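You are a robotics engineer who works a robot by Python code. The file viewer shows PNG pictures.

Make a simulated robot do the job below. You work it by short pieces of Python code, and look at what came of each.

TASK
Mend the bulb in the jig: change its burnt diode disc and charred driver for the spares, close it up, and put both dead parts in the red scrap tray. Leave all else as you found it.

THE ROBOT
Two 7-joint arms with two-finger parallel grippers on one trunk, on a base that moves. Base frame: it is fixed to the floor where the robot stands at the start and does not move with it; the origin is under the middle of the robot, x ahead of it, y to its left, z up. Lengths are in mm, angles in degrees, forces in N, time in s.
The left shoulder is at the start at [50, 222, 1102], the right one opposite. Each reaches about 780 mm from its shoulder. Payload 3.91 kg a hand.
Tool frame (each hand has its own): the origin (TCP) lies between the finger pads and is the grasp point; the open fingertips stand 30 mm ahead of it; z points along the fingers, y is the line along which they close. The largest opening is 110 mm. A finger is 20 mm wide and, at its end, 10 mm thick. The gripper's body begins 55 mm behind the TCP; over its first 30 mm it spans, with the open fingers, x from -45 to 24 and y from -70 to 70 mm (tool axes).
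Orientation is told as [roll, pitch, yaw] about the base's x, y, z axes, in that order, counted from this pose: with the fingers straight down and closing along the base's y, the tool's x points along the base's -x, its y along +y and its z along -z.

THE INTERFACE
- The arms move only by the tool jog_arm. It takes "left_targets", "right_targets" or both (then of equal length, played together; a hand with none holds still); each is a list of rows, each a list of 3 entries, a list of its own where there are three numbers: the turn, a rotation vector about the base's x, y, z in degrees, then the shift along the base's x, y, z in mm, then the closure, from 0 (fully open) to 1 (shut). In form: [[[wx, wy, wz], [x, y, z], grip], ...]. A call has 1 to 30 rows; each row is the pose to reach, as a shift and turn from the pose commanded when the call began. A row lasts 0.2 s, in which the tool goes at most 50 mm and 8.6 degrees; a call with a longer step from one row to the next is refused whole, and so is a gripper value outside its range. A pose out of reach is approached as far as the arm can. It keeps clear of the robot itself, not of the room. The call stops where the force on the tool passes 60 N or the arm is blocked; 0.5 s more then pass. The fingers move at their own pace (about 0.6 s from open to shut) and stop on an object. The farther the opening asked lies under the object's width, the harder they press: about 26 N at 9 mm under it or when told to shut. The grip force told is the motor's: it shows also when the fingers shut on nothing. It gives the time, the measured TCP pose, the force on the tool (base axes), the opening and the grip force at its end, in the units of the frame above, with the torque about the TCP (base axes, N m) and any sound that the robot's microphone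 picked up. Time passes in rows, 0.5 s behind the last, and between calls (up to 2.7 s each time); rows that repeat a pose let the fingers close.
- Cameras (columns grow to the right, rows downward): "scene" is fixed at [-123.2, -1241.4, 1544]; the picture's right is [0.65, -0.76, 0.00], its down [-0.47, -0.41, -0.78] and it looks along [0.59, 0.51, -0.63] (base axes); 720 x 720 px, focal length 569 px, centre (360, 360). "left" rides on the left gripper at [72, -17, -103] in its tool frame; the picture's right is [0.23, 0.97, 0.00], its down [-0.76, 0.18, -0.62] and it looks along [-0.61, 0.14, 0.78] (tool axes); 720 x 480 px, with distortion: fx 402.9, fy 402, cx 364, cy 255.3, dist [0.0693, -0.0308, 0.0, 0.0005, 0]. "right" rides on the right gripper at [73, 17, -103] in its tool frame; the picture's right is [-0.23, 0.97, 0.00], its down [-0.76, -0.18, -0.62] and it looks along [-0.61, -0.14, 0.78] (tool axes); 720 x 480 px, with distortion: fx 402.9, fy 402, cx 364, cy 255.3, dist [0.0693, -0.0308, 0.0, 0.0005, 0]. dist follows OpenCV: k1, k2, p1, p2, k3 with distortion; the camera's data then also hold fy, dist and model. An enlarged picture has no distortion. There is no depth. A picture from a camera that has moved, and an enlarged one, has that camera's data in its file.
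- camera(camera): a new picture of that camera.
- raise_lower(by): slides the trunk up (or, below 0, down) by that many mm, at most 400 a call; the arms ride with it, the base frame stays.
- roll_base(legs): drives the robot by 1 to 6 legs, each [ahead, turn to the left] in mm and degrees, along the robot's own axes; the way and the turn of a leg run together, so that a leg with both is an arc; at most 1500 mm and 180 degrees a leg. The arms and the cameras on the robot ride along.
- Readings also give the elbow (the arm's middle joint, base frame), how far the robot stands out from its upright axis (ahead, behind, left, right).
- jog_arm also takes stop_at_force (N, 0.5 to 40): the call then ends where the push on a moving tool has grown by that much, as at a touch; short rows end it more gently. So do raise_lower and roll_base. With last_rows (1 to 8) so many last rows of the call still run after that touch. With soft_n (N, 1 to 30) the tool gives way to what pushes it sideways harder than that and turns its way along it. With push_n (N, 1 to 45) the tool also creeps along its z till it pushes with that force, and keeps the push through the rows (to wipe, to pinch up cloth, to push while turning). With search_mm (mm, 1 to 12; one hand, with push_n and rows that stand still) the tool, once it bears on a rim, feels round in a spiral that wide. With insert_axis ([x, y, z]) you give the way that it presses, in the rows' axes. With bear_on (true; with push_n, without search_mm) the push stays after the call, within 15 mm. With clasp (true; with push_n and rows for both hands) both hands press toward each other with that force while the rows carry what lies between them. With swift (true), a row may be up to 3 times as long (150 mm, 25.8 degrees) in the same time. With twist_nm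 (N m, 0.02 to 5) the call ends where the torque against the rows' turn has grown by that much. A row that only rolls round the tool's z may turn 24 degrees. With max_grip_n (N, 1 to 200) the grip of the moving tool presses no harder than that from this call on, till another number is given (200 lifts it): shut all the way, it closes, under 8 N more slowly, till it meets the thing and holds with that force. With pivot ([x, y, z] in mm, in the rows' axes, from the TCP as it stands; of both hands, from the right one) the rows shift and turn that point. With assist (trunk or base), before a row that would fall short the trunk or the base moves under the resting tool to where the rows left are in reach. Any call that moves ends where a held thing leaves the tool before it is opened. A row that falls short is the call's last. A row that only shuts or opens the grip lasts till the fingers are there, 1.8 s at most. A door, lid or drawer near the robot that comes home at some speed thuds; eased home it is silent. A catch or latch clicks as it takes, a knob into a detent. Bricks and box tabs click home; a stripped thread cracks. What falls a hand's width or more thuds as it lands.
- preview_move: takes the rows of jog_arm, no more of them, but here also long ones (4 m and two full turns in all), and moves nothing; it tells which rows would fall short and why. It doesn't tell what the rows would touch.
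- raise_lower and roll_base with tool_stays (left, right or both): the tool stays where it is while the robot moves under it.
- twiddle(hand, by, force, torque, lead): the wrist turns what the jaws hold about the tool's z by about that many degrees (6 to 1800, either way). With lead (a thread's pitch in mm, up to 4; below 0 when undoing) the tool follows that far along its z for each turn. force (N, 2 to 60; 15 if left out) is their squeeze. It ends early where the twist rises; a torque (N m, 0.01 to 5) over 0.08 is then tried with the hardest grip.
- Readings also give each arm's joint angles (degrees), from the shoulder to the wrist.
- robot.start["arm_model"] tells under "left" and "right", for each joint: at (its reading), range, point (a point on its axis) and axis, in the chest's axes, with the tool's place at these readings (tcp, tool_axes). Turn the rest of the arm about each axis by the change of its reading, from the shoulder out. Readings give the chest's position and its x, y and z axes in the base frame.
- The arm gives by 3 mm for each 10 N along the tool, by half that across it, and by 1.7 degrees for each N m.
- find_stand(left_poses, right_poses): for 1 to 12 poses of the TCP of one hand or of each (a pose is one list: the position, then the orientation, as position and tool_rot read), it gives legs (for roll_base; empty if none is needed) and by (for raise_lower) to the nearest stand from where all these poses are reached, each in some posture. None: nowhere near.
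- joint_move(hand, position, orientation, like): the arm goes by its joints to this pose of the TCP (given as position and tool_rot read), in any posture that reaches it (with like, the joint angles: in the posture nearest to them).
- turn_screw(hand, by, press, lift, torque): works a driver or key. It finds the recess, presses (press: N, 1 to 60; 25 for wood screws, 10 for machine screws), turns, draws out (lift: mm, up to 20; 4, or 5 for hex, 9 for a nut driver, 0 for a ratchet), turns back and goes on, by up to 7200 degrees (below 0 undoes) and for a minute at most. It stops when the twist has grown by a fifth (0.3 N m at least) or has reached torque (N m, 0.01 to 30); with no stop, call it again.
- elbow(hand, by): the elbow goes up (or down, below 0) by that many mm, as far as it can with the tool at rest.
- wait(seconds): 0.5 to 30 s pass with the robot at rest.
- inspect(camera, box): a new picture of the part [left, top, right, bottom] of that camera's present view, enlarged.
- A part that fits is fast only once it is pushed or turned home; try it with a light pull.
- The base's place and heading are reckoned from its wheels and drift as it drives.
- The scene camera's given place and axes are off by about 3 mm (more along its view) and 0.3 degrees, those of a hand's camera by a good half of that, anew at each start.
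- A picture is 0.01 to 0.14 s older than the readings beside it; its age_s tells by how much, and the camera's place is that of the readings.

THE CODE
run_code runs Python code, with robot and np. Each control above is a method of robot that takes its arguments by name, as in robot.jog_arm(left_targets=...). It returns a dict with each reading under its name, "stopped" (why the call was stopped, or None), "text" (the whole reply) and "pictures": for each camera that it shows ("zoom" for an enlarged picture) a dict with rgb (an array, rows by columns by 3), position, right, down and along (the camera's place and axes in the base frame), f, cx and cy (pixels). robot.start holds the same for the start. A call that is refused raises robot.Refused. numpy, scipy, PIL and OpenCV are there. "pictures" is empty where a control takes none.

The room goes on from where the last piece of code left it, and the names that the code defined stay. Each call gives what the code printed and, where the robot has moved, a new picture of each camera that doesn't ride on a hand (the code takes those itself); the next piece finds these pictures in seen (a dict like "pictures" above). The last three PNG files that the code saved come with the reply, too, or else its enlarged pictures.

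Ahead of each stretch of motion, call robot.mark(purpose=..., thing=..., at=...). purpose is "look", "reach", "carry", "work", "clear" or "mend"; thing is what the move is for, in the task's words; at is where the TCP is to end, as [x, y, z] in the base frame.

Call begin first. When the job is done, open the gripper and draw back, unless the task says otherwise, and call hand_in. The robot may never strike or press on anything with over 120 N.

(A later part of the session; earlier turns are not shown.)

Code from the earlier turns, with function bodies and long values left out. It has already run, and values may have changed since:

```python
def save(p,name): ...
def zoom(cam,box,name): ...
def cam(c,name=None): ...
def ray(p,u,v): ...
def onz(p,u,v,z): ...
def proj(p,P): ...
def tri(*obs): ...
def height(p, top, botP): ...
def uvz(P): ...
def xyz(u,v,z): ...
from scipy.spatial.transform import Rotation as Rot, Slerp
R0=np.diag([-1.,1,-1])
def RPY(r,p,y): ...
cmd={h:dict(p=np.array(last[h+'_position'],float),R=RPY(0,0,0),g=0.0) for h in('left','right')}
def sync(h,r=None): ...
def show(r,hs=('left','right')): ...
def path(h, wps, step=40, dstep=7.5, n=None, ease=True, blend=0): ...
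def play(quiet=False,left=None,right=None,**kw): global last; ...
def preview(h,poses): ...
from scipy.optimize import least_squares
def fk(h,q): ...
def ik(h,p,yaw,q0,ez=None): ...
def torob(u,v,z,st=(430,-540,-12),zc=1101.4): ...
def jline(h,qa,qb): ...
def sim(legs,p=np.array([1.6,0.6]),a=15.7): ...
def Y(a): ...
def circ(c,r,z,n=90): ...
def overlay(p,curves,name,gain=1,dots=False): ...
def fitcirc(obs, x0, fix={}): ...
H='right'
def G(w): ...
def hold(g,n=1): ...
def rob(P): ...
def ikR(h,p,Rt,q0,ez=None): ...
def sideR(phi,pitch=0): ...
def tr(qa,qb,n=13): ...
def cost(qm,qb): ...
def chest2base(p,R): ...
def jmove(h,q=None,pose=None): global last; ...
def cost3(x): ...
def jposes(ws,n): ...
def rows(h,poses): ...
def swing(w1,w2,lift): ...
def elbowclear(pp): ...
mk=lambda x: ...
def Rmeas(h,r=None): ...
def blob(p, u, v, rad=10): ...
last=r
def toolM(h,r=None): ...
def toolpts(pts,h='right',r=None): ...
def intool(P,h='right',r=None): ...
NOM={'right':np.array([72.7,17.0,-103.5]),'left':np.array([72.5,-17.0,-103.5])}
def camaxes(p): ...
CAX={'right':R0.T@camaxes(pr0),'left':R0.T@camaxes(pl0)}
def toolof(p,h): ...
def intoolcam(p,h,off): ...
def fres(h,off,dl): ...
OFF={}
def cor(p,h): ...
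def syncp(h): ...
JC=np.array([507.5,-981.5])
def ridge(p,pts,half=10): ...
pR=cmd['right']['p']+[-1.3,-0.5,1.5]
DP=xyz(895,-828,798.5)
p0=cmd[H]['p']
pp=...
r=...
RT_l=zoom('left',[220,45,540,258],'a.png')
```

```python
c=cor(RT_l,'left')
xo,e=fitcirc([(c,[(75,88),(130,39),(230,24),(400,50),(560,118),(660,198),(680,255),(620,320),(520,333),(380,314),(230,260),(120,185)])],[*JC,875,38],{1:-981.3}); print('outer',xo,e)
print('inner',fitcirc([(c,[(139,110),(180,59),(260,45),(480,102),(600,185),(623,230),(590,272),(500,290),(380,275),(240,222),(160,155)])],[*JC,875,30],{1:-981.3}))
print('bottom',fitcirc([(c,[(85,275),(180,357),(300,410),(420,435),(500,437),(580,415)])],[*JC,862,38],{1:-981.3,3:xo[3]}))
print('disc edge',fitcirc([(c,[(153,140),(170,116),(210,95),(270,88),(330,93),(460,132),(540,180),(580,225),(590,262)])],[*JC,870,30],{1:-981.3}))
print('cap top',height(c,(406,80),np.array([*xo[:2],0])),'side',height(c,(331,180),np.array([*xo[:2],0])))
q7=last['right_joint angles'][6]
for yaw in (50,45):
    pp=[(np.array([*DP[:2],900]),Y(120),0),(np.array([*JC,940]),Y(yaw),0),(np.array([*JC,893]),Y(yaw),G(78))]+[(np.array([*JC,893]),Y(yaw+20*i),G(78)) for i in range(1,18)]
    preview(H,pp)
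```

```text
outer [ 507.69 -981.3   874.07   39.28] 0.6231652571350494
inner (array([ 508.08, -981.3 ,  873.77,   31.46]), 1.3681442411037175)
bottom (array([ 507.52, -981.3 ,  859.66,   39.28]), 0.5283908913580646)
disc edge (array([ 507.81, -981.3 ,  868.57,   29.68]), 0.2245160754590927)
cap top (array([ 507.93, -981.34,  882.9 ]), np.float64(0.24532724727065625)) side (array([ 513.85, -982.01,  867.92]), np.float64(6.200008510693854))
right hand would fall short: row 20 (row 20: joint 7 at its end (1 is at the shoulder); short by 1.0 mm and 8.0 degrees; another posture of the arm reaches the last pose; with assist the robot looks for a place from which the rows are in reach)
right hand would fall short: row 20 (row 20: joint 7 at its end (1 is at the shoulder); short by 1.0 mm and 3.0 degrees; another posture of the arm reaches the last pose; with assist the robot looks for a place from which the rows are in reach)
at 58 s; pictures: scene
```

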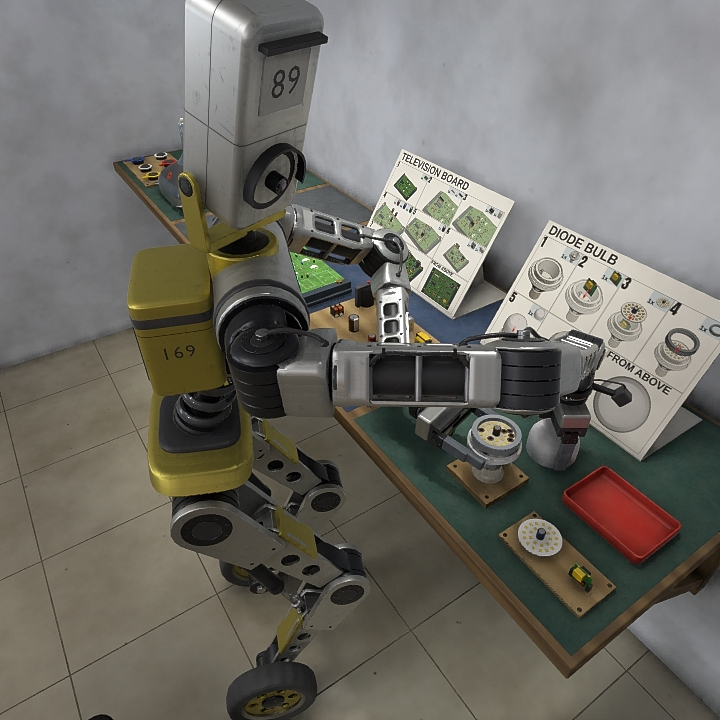

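```python
JC=np.array([507.6,-981.9])
p0=cmd[H]['p'].copy()
robot.mark(purpose='reach',thing='retaining ring',at=[*JC,892])
pp=hold(G(106)); cmd[H]['g']=G(106)
pp+=path(H,[(p0+[0,0,70],Y(130),None),(xyz(875,-826,915),Y(112),None),((*JC,935),Y(56),G(96)),((JC[0]-0.6,JC[1]-0.3,893),Y(52),G(96))],step=36,dstep=8,blend=0.7)
if 'every row' in preview(H,pp)['text']:
    r=play(right=pp); print(r['right_elbow'])
R1=cam('right','a.png'); L2=cam('left','b.png'); print(toolof(R1,H)[0])
R1z=zoom('right',[230,30,500,210],'c.png')
```

```text
every row is in reach
t 61.2 stopped: None
  right [505.2, -982.0, 890.4] [-0.3, -0.1, 51.9] F [0.8, 0.7, 0.3] M [0.0, 0.03, 0.0] w 96.0 gf 0.0 q [117.8, 41.5, -128.6, 114.8, -78.3, 64.4, 155.1]
  > right joints allow a turn about the tool's z of: [20.0, -320.0]
  > stops so far: 1
[261.5, -1082.3, 1198.7]
[ 505.93 -981.82  891.66]
at 61 s; pictures: scene, a.png, b.png, c.png
```

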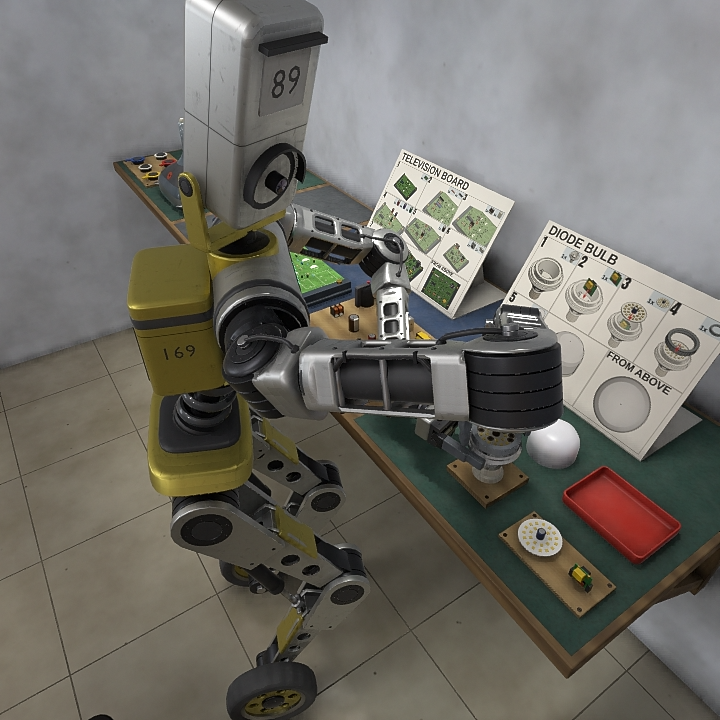

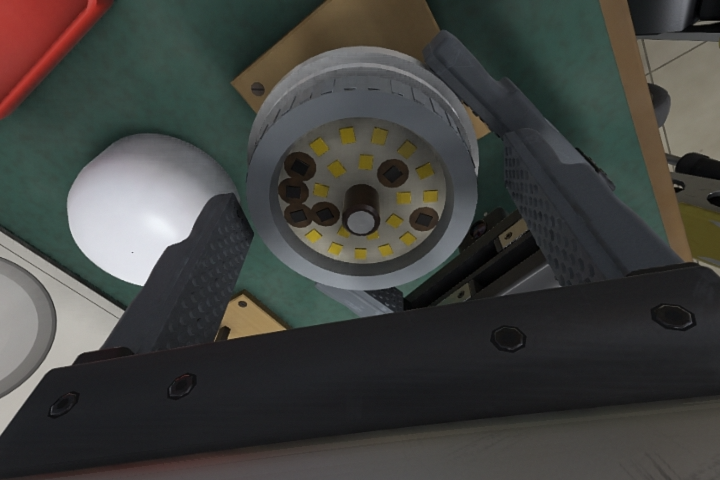

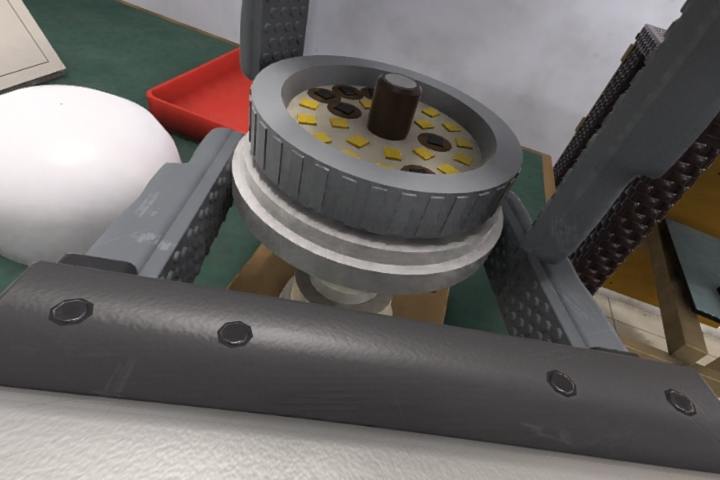

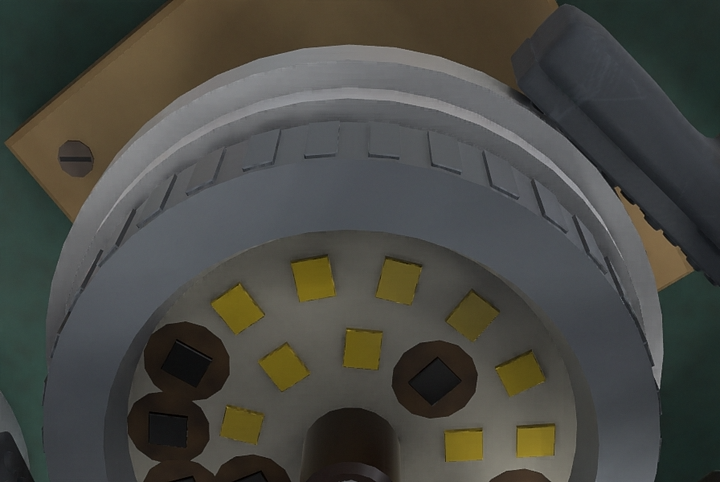

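```python
c=cor(R1,H); t,M=toolof(R1,H)
P,e=tri((c,361,222),(cor(RT_l,'left'),406,80)); print('cap top',P,e,'rel',P-t)
x,e=fitcirc([(cor(R1z,H),[(44,420),(85,290),(190,192),(350,157),(490,185),(610,285),(660,410)]),(c,[(362,289.5)])],[*JC,874,39.3]); print('ring',x,e,'rel',x[:3]-t)
d=np.clip(((P-t)[:2]+(x[:3]-t)[:2])/2,-2.5,2.5)
pr_=cmd[H]['p']+[*d,1.0]; print(pr_)
robot.mark(purpose='work',thing='retaining ring',at=pr_.round().tolist())
r=play(right=[(pr_,Y(52),G(88)),(pr_,Y(52),G(66))],quiet=True); show(r)
def turn(a0,a1,p0,lead,g,dstep=20,ease=True):
    n=int(np.ceil(abs(a1-a0)/dstep))+(1 if ease else 0); w=np.ones(n)
    if ease and n>2: w[0]=w[-1]=.5
    return [(p0+[0,0,lead*(a1-a0)*s/360],Y(a0+(a1-a0)*s),g) for s in np.cumsum(w)/w.sum()]
if 75<r['right_width']<82:
    r=play(right=turn(52,112,pr_,2,G(66),dstep=10),twist_nm=1.6,quiet=True); show(r)
cam('right','a.png'); cam('left','b.png');
```

```text
cap top [ 507.88 -983.05  882.44] [0.2497789775878704, 0.2497789775876235] rel [ 1.95 -1.23 -9.22]
ring [  448.18 -1029.22   994.53     0.  ] 1.0708765907846619e-06 rel [-57.75 -47.4  102.87]
[ 504.5 -984.7  894. ]
t 61.9 stopped: None
  left [507.5, -963.3, 842.3] [-3.4, 85.2, 85.3] F [-1.5, 2.3, 0.9] M [-0.02, -0.18, -0.02] w 87.7 gf 25.8 q [67.5, 8.2, -116.9, 100.0, -43.2, -50.5, -64.0]
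  right [503.4, -984.0, 894.1] [-0.5, -0.3, 51.9] F [3.9, -1.3, -0.5] M [0.01, -0.09, -0.04] w 78.0 gf 26.4 q [118.2, 42.1, -128.7, 115.0, -78.5, 64.4, 154.8]
  > right joints allow a turn about the tool's z of: [20.0, -320.0]
  > stops so far: 1
t 63.7 stopped: None
  left [507.2, -963.5, 842.7] [-7.5, 85.2, 81.1] F [-4.5, 0.8, 3.5] M [0.04, -0.32, -0.03] w 87.7 gf 25.4 q [67.6, 8.1, -117.0, 100.0, -43.1, -50.5, -64.3]
  right [507.5, -984.7, 893.2] [-1.0, 0.0, 112.2] F [8.9, 1.8, -0.6] M [0.1, -0.34, -0.01] w 77.9 gf 26.1 q [114.8, 44.0, -124.3, 114.4, -80.0, 67.2, 94.3]
  > right joints allow a turn about the tool's z of: [80.0, -260.0]
  > stops so far: 1
at 64 s; pictures: scene, a.png, b.png
```

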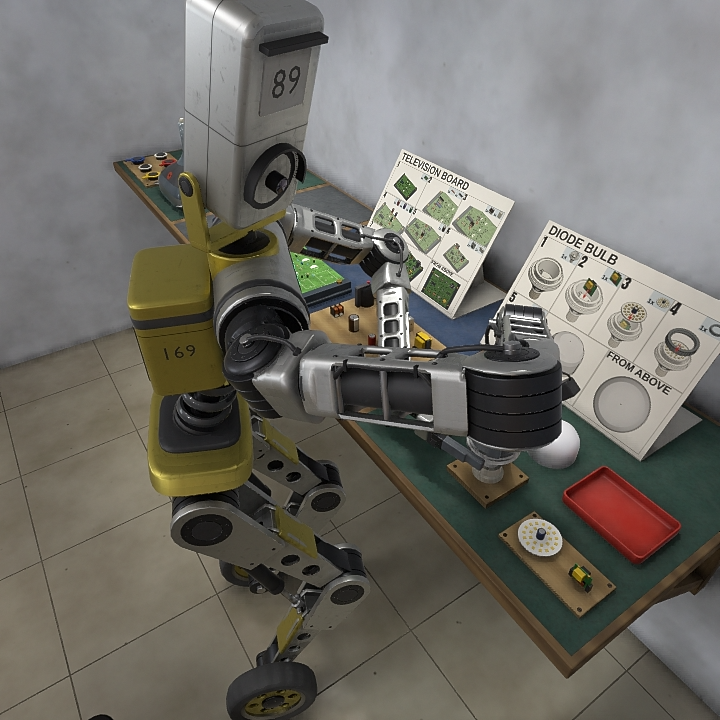

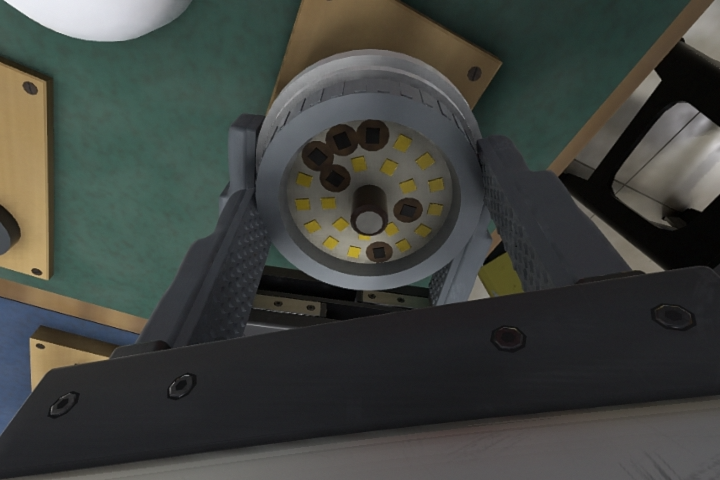

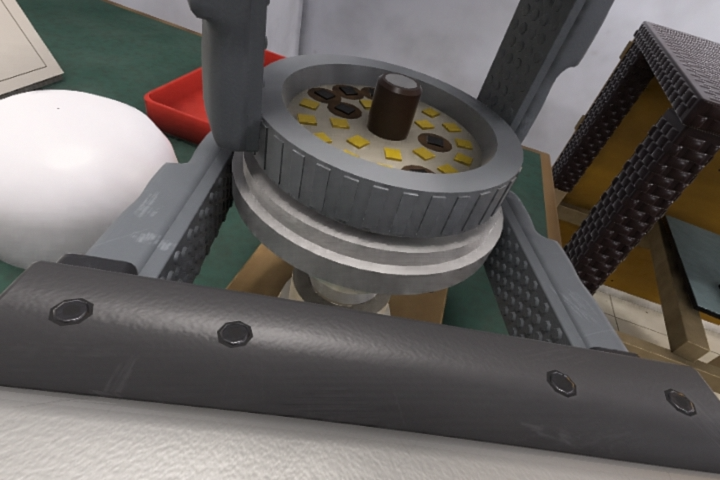

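```python
def fitcirc(obs,x0,fix={}):
    free=[i for i in range(4) if i not in fix]
    def full(y):
        x=np.array(x0,float); x[free]=y
        for k,v in fix.items(): x[k]=v
        return x
    def f(y):
        x=full(y); return [(np.linalg.norm(onz(p,u,v,x[2])[:2]-x[:2])-x[3])*x0[3]/x[3] for p,pts in obs for u,v in pts]
    s=least_squares(f,np.array(x0,float)[free],loss='soft_l1',f_scale=0.2); return full(s.x), round(float(np.abs(s.fun).max()),2)
def intoolpic(p,h='right'):
    # the picture in a frame fixed to the tool, with z up: (x,y,z)=(-xt,yt,-zt)
    q=dict(p); q['position']=R0@(NOM[h]+OFF[h]); q['right'],q['down'],q['along']=(R0@CAX[h]).T; return q
R2=cam('right'); R2z=zoom('right',[190,50,560,296],'a.png'); L2z=zoom('left',[220,45,540,258],'b.png')
T=intoolpic(R2z)
overlay(T,[circ((0,0),39.3,-19,200),circ((0,0),31.3,-19,200),[0,0,-11]],'a.png',1.5,dots=True)
print(toolof(R2,H)[0])
```

```text
[ 507.09 -985.16  894.22]
at 64 s; pictures: b.png, a.png
```

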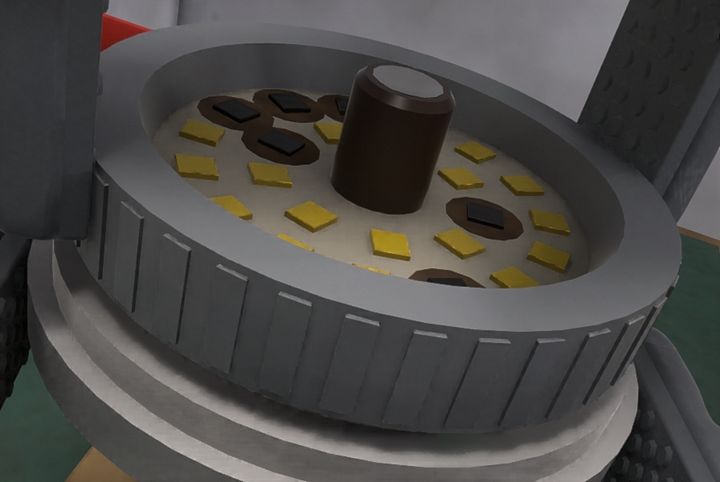

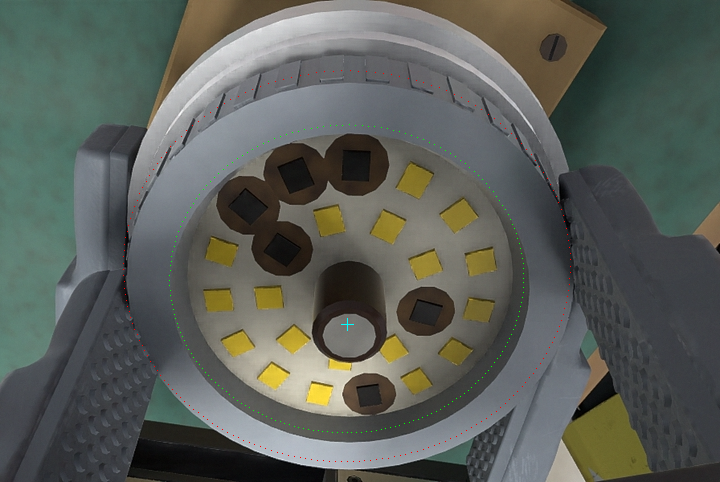

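```python
C0=np.array([507.6,-982.9])
def turnc(a0,a1,z0,lead,g,e=(0,0),dstep=8.4,C=None):
    C=C0 if C is None else C
    return [(p-R.apply([*e,0]),R,g) for p,R,g in turn(a0,a1,np.array([*C,z0]),lead,g,dstep)]
pp=turnc(112,372,cmd[H]['p'][2],2,G(66),(2,0),dstep=20)
try: r=play(right=pp,twist_nm=1.0,quiet=True); show(r)
except robot.Refused as ex: print(ex)
cam('right','a.png'); L3z=zoom('left',[220,45,540,258],'b.png')
```

```text
row 1 steps farther than a row can; nothing moved
at 64 s; pictures: scene, a.png, b.png
```

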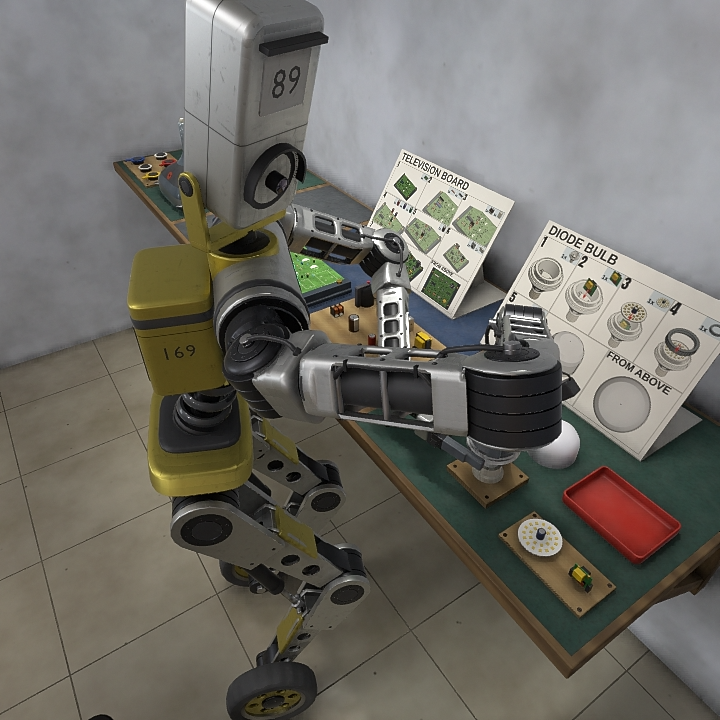

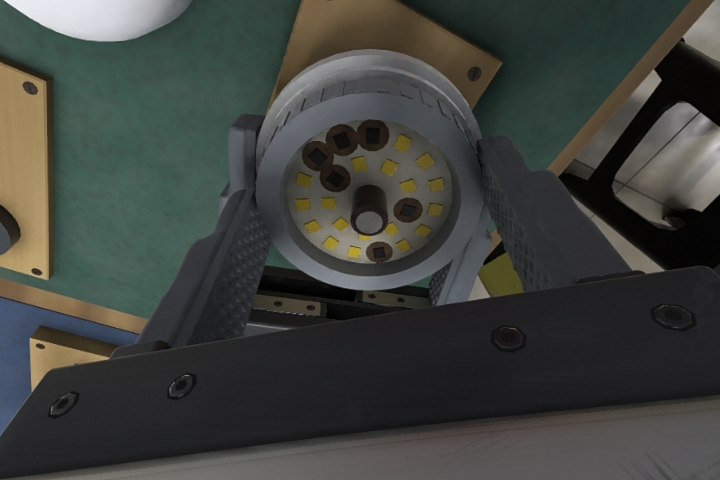

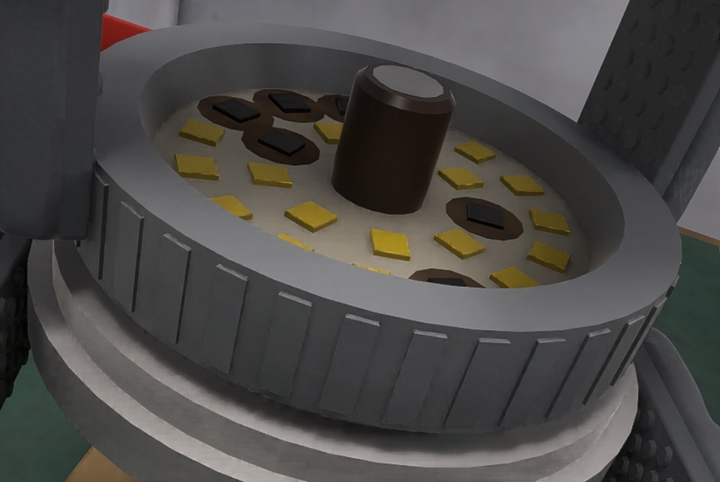

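```python
z0=cmd[H]['p'][2]
for ds in (20,14,None):
    pp=turnc(112,120,z0,2,G(66),(2,0),dstep=8.4)[-1:]+turnc(120,372,z0,2,G(66),(2,0),dstep=ds) if ds else turnc(112,355,z0,2,G(66),(2,0),dstep=8.4)
    try: r=play(right=pp,twist_nm=1.0,quiet=True); show(r); break
    except robot.Refused as ex: print(ds,ex)
cam('right','a.png'); L3z=zoom('left',[220,45,540,258],'b.png')
```

```text
t 67.0 stopped: None
  left [507.9, -964.4, 843.2] [-0.1, 85.1, 88.8] F [-1.1, 0.3, 2.6] M [-0.03, -0.01, 0.01] w 87.7 gf 26.2 q [67.4, 8.3, -116.8, 99.9, -43.2, -50.5, -63.7]
  right [505.9, -983.2, 893.1] [-0.1, 0.0, 12.4] F [1.4, -0.5, -3.1] M [0.0, -0.01, -0.03] w 77.9 gf 26.2 q [106.2, 46.9, -113.2, 114.6, -84.5, 75.3, -164.2]
  > right joints allow a turn about the tool's z of: [340.0, 0.0]
  > stops so far: 1
at 67 s; pictures: scene, a.png, b.png
```

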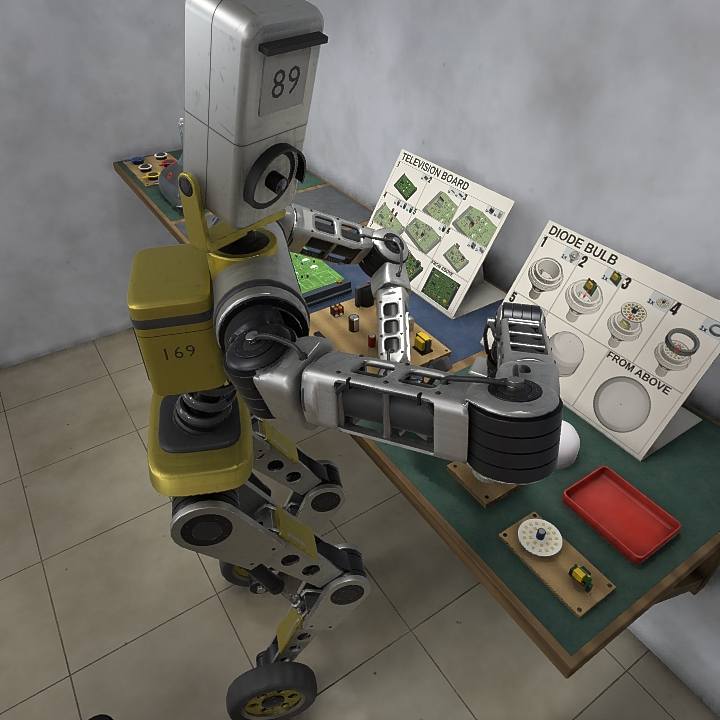

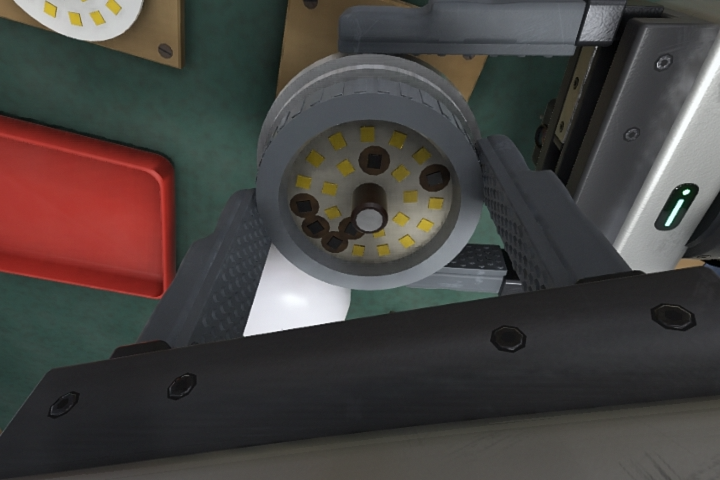

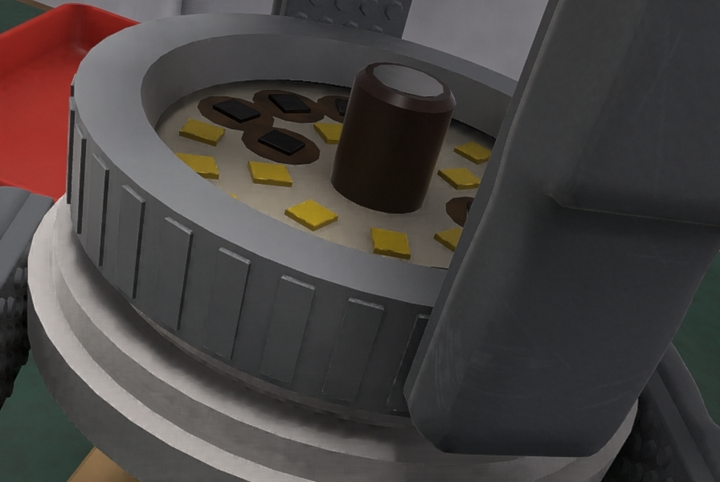

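```python
def windback(a0,a1,z,gopen,gshut,C=None):
    C=C0 if C is None else C
    p=np.array([*C,z])
    return hold(gopen)+[(p,Y(a0+8*np.sign(a1-a0)),gopen)]+turn(a0+8*np.sign(a1-a0),a1,p,0,gopen,dstep=23.5,ease=False)+[(p,Y(a1),gopen),(p,Y(a1),gshut)]
z0=cmd[H]['p'][2]-0.5
r=play(right=windback(372,52,z0,G(89),G(66)),quiet=True); show(r)
R3z=zoom('right',[190,50,560,296],'c.png'); overlay(intoolpic(R3z),[circ((0,0),39.3,-19,200),circ((0,0),31.3,-19,200)],'c.png',1.5,dots=True)
if not r['stopped'] and 76<r['right_width']<80 and np.linalg.norm(r['right_ft_force'])<8:
    r=play(right=turnc(52,372,z0,2.6,G(66),dstep=20),twist_nm=1.0,quiet=True); show(r)
cam('right','a.png'); L4z=zoom('left',[220,45,540,258],'b.png')
```

```text
t 71.4 stopped: None
  left [507.8, -964.3, 842.7] [0.3, 85.1, 89.4] F [-0.9, 0.2, -0.4] M [0.02, 0.05, 0.01] w 87.7 gf 26.0 q [67.5, 8.3, -116.8, 99.9, -43.1, -50.4, -63.8]
  right [508.0, -983.0, 895.5] [-0.2, 0.0, 51.9] F [0.3, -0.1, 0.8] M [-0.05, 0.02, -0.05] w 78.9 gf 26.4 q [117.3, 42.0, -127.2, 114.2, -78.1, 65.8, 154.6]
  > right joints allow a turn about the tool's z of: [20.0, -320.0]
  > stops so far: 1
t 75.4 stopped: None
  left [507.9, -964.6, 842.7] [1.5, 85.1, 90.4] F [-1.2, -0.2, 0.3] M [-0.05, 0.08, 0.02] w 87.7 gf 25.9 q [67.3, 8.2, -116.8, 99.7, -43.2, -50.4, -63.6]
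  right [507.8, -982.1, 896.4] [-0.2, 0.0, 12.4] F [-0.1, 0.0, 0.3] M [0.01, -0.02, -0.04] w 78.9 gf 26.5 q [106.2, 46.5, -112.9, 114.2, -84.2, 75.5, -164.2]
  > right joints allow a turn about the tool's z of: [340.0, 0.0]
  > stops so far: 1
at 75 s; pictures: scene, c.png, a.png, b.png
```

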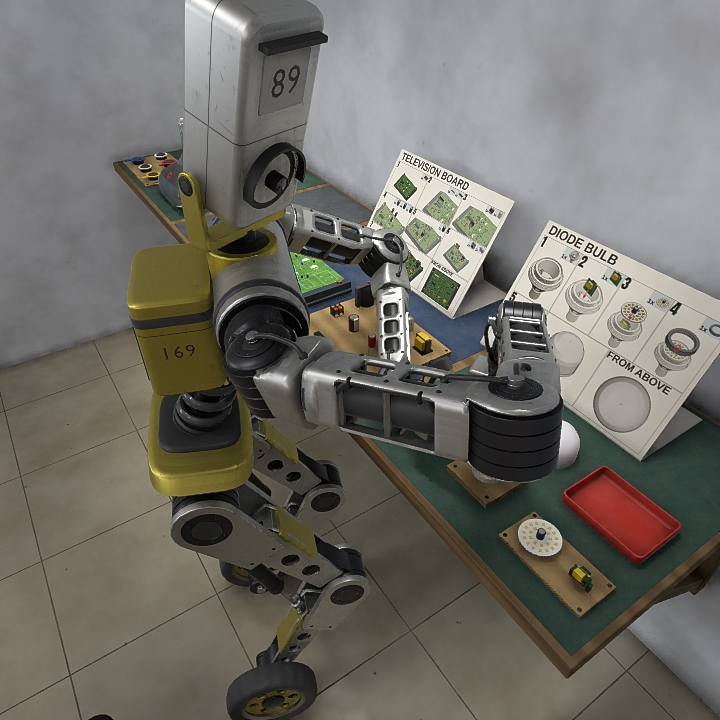

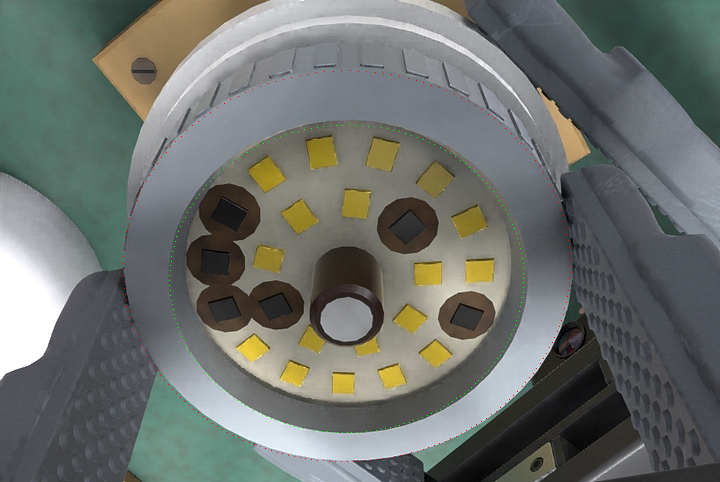

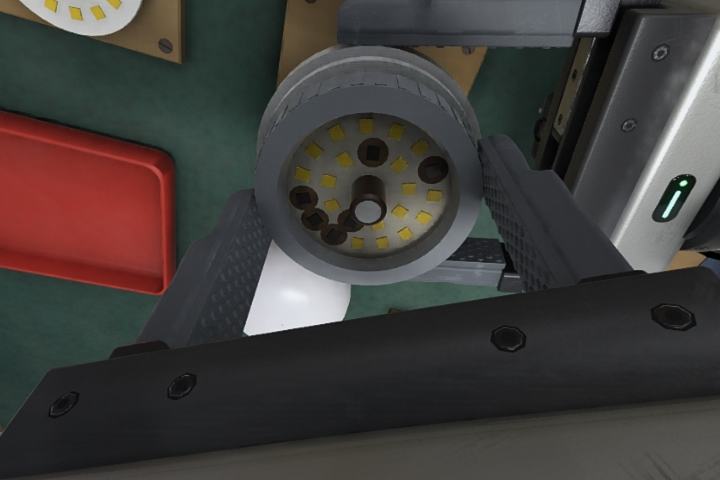

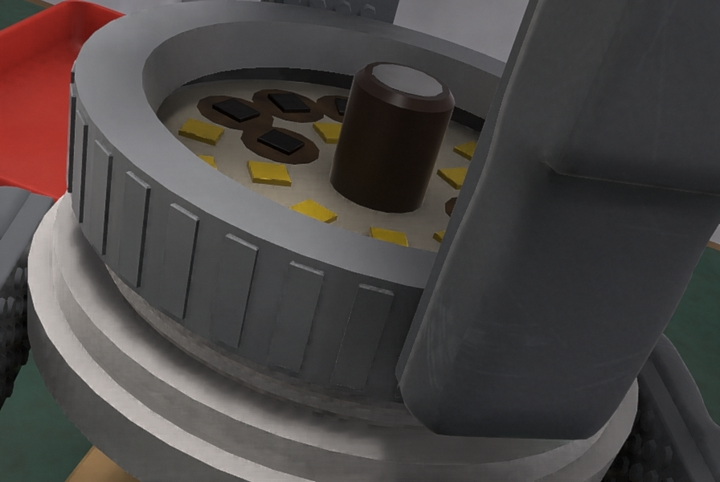

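```python
p0=cmd[H]['p'].copy(); ring_z_cmd=p0[2]
r=play(right=path(H,[(p0+[0,0,6],None,None)],step=1.5,ease=False),stop_at_force=4,quiet=True); show(r)
L5z=zoom('left',[220,45,540,258],'b.png')
```

```text
t 76.6 stopped: stopped in row 3 (right hand): the force on the tool changed by as much as was asked; the commanded pose now lies on the row's line, as far along as the tool got
  left [507.4, -962.9, 842.0] [0.8, 85.1, 89.6] F [-0.3, 0.9, -0.4] M [0.0, 0.03, 0.02] w 87.7 gf 25.9 q [67.5, 8.2, -116.7, 99.9, -43.0, -50.4, -63.8]
  right [507.9, -984.0, 897.8] [-0.1, 0.0, 12.4] F [0.0, -0.2, -1.1] M [-0.03, -0.02, -0.01] w 78.9 gf 26.2 q [106.2, 46.6, -112.7, 114.2, -84.1, 75.7, -164.2]
  > right joints allow a turn about the tool's z of: [340.0, 0.0]
  > stops so far: 1
  > stopped in row 3 (right hand): the force on the tool changed by as much as was asked; the commanded pose now lies on the row's line, as far along as the tool got
at 77 s; pictures: scene, b.png
```

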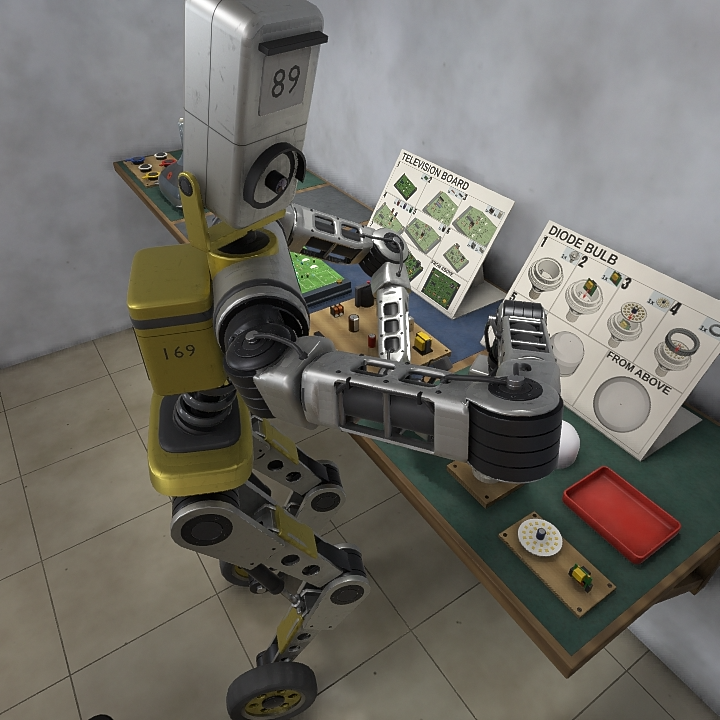

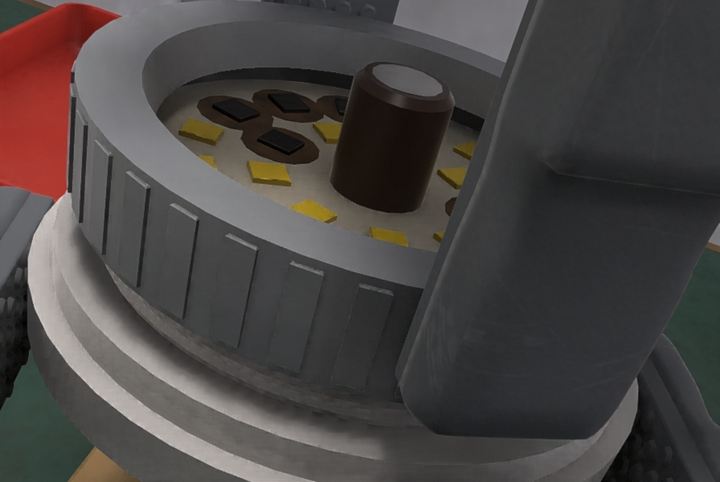

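```python
cmd[H].update(p=np.array([*C0,898.3]),R=Y(372))
def play(quiet=False,left=None,right=None,**kw):
    global last
    a={}
    ps=dict(left=left,right=right); ps={h:list(v) for h,v in ps.items() if v}
    n=max(len(v) for v in ps.values())
    for h,v in ps.items():
        v+= [v[-1]]*(n-len(v)); a[h+'_targets']=rows(h,v)
    r=robot.jog_arm(**a,**kw); last=r
    for h,v in ps.items():
        old=cmd[h]; cmd[h]=dict(p=v[-1][0].copy(),R=v[-1][1],g=v[-1][2])
        if r['stopped'] and "row's line" in r['stopped']:
            w=[(old['p'],old['R'],old['g'])]+v; pm=np.array(r[h+'_position']); Rm=Rmeas(h,r); best=None
            for A,B in zip(w,w[1:]):
                dv=(B[1]*A[1].inv()).as_rotvec()
                for s in np.linspace(0,1,21):
                    p=A[0]+(B[0]-A[0])*s; R=Rot.from_rotvec(dv*s)*A[1]
                    c=np.sum((p-pm)**2)+np.degrees((R*Rm.inv()).magnitude())**2
                    if best is None or c<best[0]: best=(c,p,R,B[2])
            cmd[h]=dict(p=best[1],R=best[2],g=best[3])
        elif r['stopped']: sync(h,r)
    if not quiet: show(r,tuple(ps))
    return r
def show(r,hs=('left','right')):
    print('t',r.get('time'),'stopped:',r['stopped'])
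    for h in hs:
        print(' ',h,r[h+'_position'],r[h+'_tool_rot'],'F',r[h+'_ft_force'],'M',r[h+'_moment'],'w',r[h+'_width'],'gf',r[h+'_grasp_force'],'q',np.round(r[h+'_joint angles']))
    known=('time','left_','right_','trunk','robot x','stands','chest','stopped','stops so','left joints','right joints')
    for l in r['text'].split('\n'):
        if l.strip() and not l.startswith(known): print('  >',l)
z0=897.3
r=play(right=windback(372,52,z0,G(89),G(66)),quiet=True); show(r)
if not r['stopped'] and 76<r['right_width']<80 and np.linalg.norm(r['right_ft_force'])<8:
    r=play(right=turnc(52,372,z0,4.8,G(66),dstep=20),twist_nm=1.0,quiet=True); show(r)
cam('right','a.png'); L6z=zoom('left',[220,45,540,258],'b.png')
```

```text
t 81.0 stopped: None
  left [507.2, -962.8, 841.8] [-0.3, 85.1, 88.7] F [0.2, -0.2, -1.9] M [0.01, -0.02, 0.0] w 87.7 gf 26.2 q [  68.    8. -117.  100.  -43.  -50.  -64.]
  right [508.5, -983.9, 896.9] [-0.4, -0.2, 52.3] F [0.2, 0.1, -0.1] M [-0.02, -0.04, -0.01] w 79.0 gf 25.9 q [ 117.   42. -126.  114.  -78.   66.  154.]
t 84.9 stopped: None
  left [507.4, -962.9, 841.7] [0.1, 85.1, 89.0] F [-0.5, 0.8, -0.7] M [0.01, 0.04, 0.0] w 87.7 gf 26.0 q [  67.    8. -117.  100.  -43.  -50.  -64.]
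  right [507.1, -983.9, 901.1] [-0.2, 0.1, 12.4] F [-0.6, 0.6, -0.4] M [-0.02, 0.0, 0.02] w 79.0 gf 26.4 q [ 105.   47. -111.  114.  -85.   77. -164.]
at 85 s; pictures: scene, a.png, b.png
```

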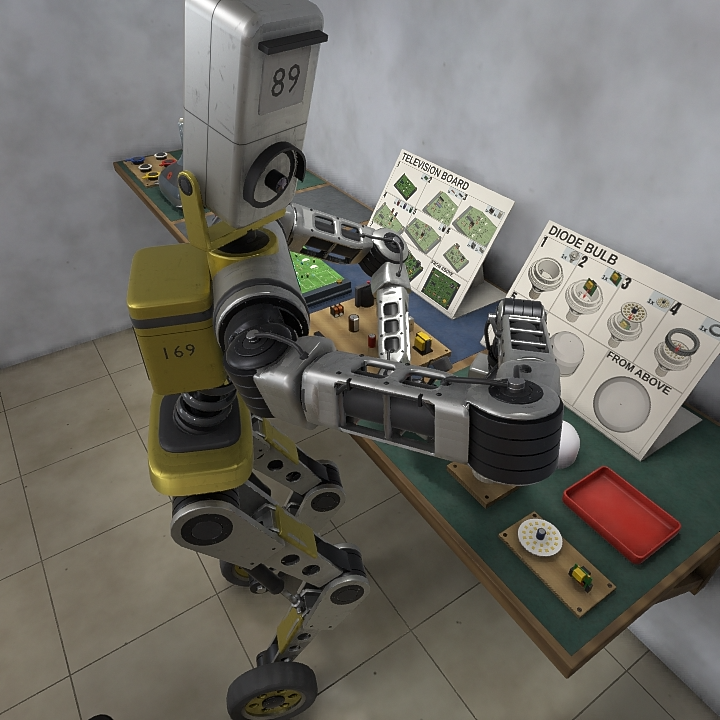

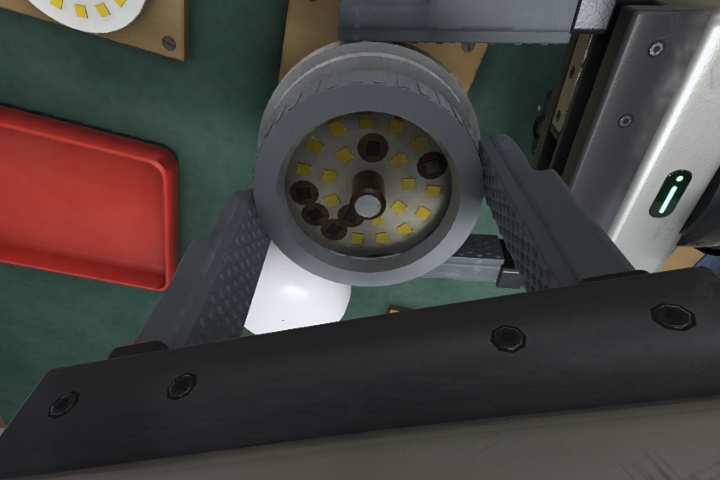

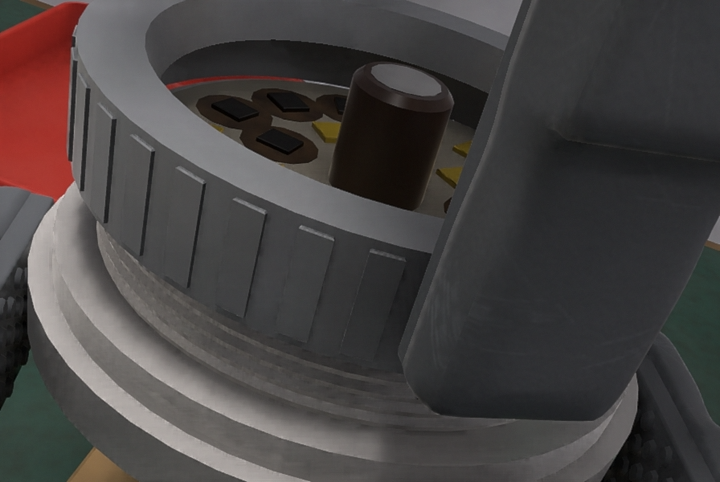

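```python
RP=xyz(866,-652,793.5)
pp=path(H,[((*C0,935),Y(350),None),(xyz(850,-785,945),Y(280),None),(xyz(870,-670,925),Y(200),None),(RP+[0,0,80],Y(180),None),(RP+[0,0,8],Y(180),None)],step=30,dstep=8.4,blend=1)
print(len(pp))
if 'every row' in preview(H,pp)['text']:
    robot.mark(purpose='carry',thing='retaining ring',at=RP.round().tolist())
    r=play(right=pp)
    if not r['stopped']:
        r=play(right=path(H,[(RP-[0,0,3],None,None)],step=2.2,ease=False),stop_at_force=3)
L1=cam('left','b.png'); cam('right','a.png'); DS_s=zoom('scene',[455,400,535,480],'c.png')
```

```text
27
every row is in reach
t 90.6 stopped: None
  right [656.1, -864.4, 800.3] [-0.3, -0.2, -179.6] F [-0.1, 0.3, 0.1] M [-0.02, -0.01, 0.01] w 79.0 gf 25.6 q [ 100.    3. -127.   81.  -71.   56.   32.]
t 92.1 stopped: stopped in row 5 (right hand): the force on the tool changed by as much as was asked; the commanded pose now lies on the row's line, as far along as the tool got
  right [655.6, -862.7, 795.2] [-0.3, -0.1, -179.6] F [0.4, 0.2, 0.8] M [0.06, -0.02, 0.01] w 79.0 gf 25.7 q [ 100.    2. -127.   81.  -72.   56.   33.]
at 92 s; pictures: scene, b.png, a.png, c.png
```

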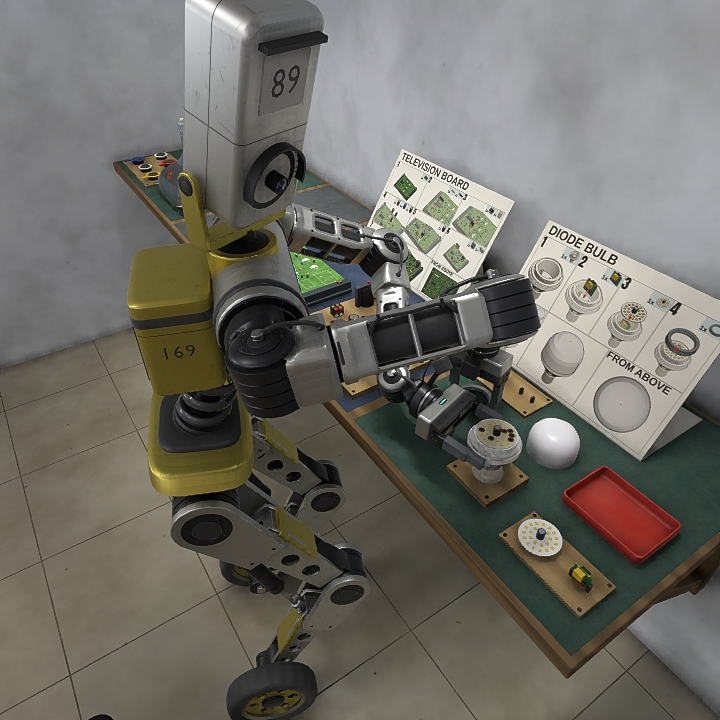

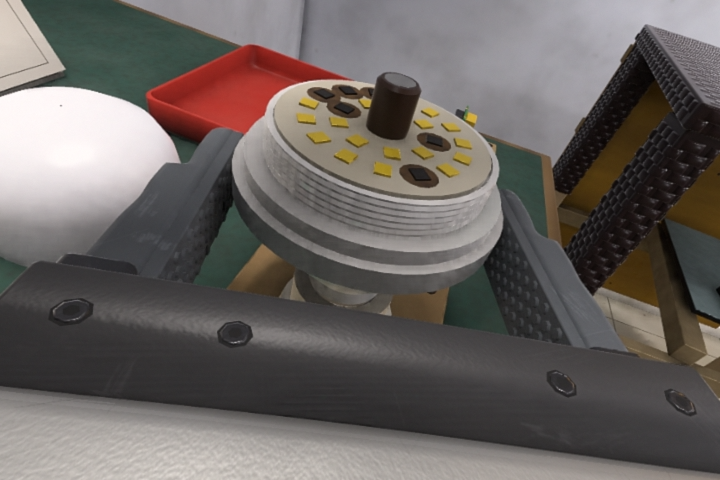

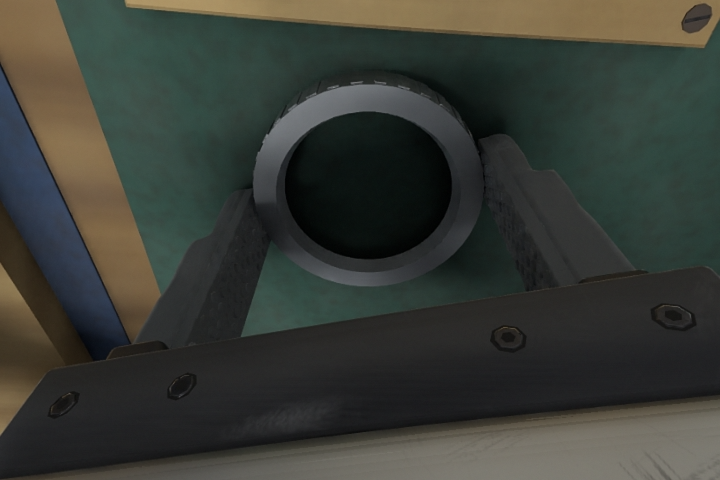

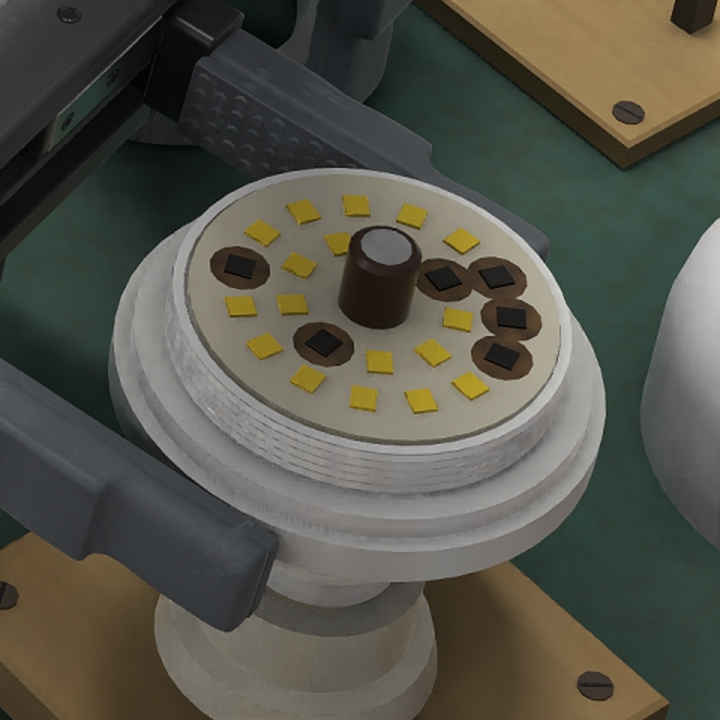

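```python
ring_set=dict(p=np.array(last['right_position']),c=cmd[H]['p'].copy(),pic=cam('right'))
DS_l=zoom('left',[220,45,540,258],'c.png')
p0=cmd[H]['p'].copy()
robot.mark(purpose='reach',thing='burnt diode disc',at=[*C0,901])
pp=hold(G(94)); cmd[H]['g']=G(94)
pp+=path(H,[(p0+[0,0,35],Y(180),None),(p0+[0,0,100],Y(180),G(70)),(xyz(855,-770,945),Y(168),G(45)),((*C0,940),Y(150),G(30)),((*C0,902),Y(150),G(30))],step=36,dstep=8,blend=0.8)
if 'every row' in preview(H,pp)['text']:
    r=play(right=pp); print(r['right_elbow'])
R1=cam('right'); L2=cam('left','b.png'); t,M=toolof(R1,H); print(t)
R1z=zoom('right',[250,100,490,260],'a.png')
overlay(intoolpic(R1z),[circ((0,0),6.2,882.6-t[2]),[0,0,882.6-t[2]]],'a.png',1.5,dots=True)
```

```text
every row is in reach
t 95.4 stopped: None
  right [507.8, -982.8, 899.8] [0.0, -0.2, 150.3] F [0.5, -0.2, -0.5] M [0.0, 0.0, 0.01] w 31.1 gf 0.2 q [ 117.   42. -126.  114.  -78.   68.   56.]
[261.5, -1085.9, 1198.2]
[ 507.89 -981.5   901.5 ]
at 95 s; pictures: scene, c.png, b.png, a.png
```

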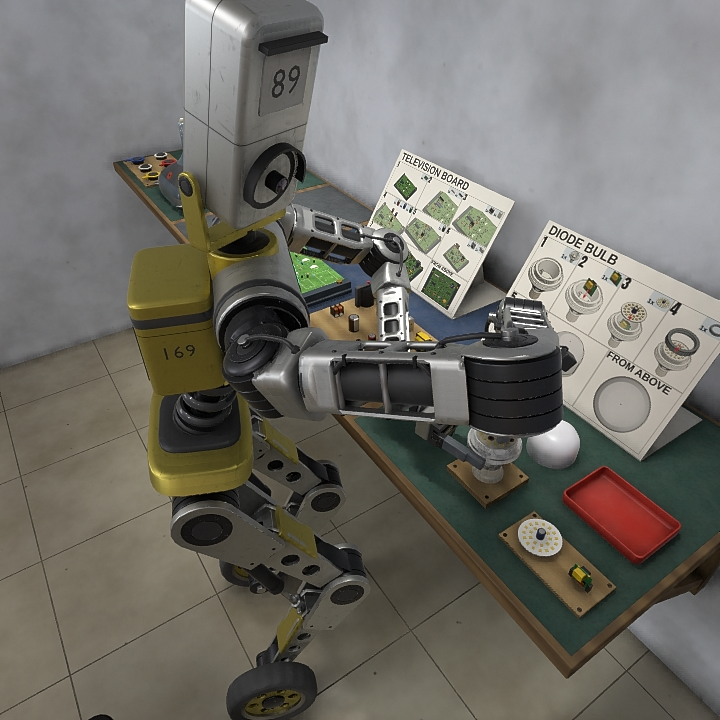

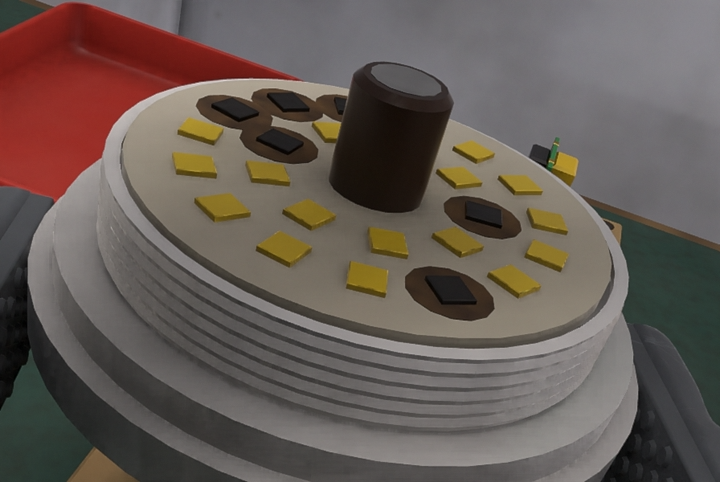

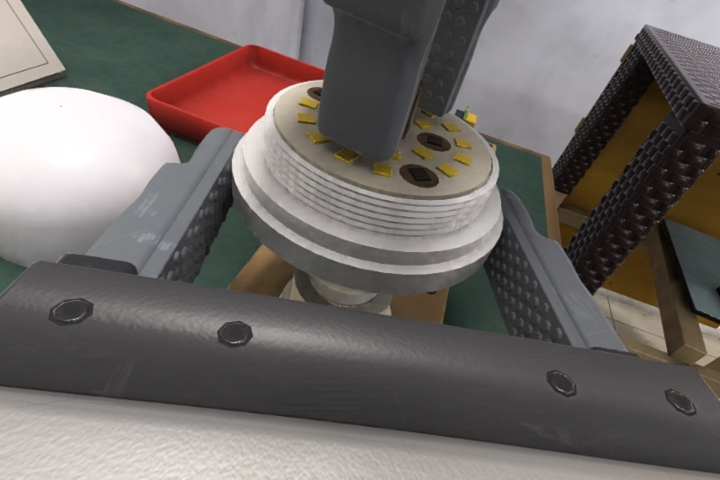

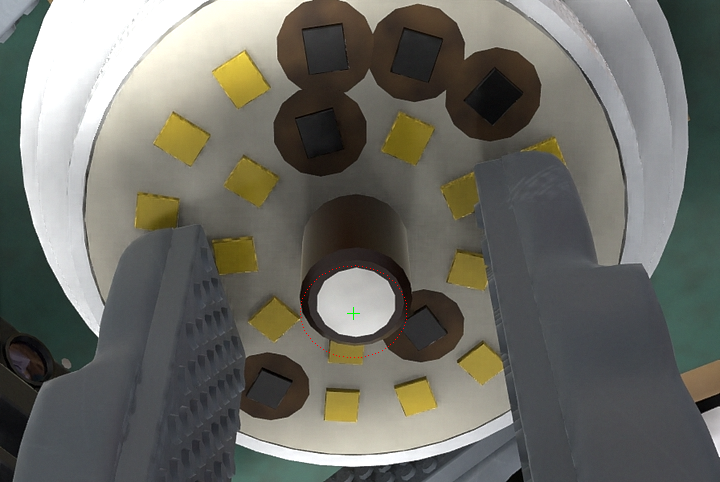

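```python
disc_ref_r=R1z; disc_ref_t=t
r=play(right=hold(G(1)))
robot.mark(purpose='carry',thing='burnt diode disc',at=xyz(875,-962,800).round().tolist())
r=play(right=path(H,[((*C0,924),None,None)],step=4.5,ease=False),stop_at_force=15,quiet=True); show(r)
cam('right','a.png'); cam('left','b.png');
```

```text
t 96.0 stopped: None
  right [507.7, -983.0, 899.7] [0.0, -0.2, 150.3] F [0.8, 0.0, 0.2] M [0.0, 0.05, -0.03] w 11.4 gf 25.6 q [ 117.   42. -126.  114.  -78.   68.   56.]
t 97.4 stopped: None
  left [507.3, -962.9, 841.8] [-0.1, 85.1, 88.9] F [-0.7, -0.4, 0.0] M [0.01, -0.02, 0.01] w 87.7 gf 26.3 q [  68.    8. -117.  100.  -43.  -50.  -64.]
  right [507.8, -983.1, 923.5] [0.0, -0.2, 150.3] F [0.5, 0.8, 0.1] M [0.0, 0.01, -0.01] w 11.4 gf 26.1 q [ 119.   43. -124.  114.  -75.   70.   55.]
at 97 s; pictures: scene, a.png, b.png
```

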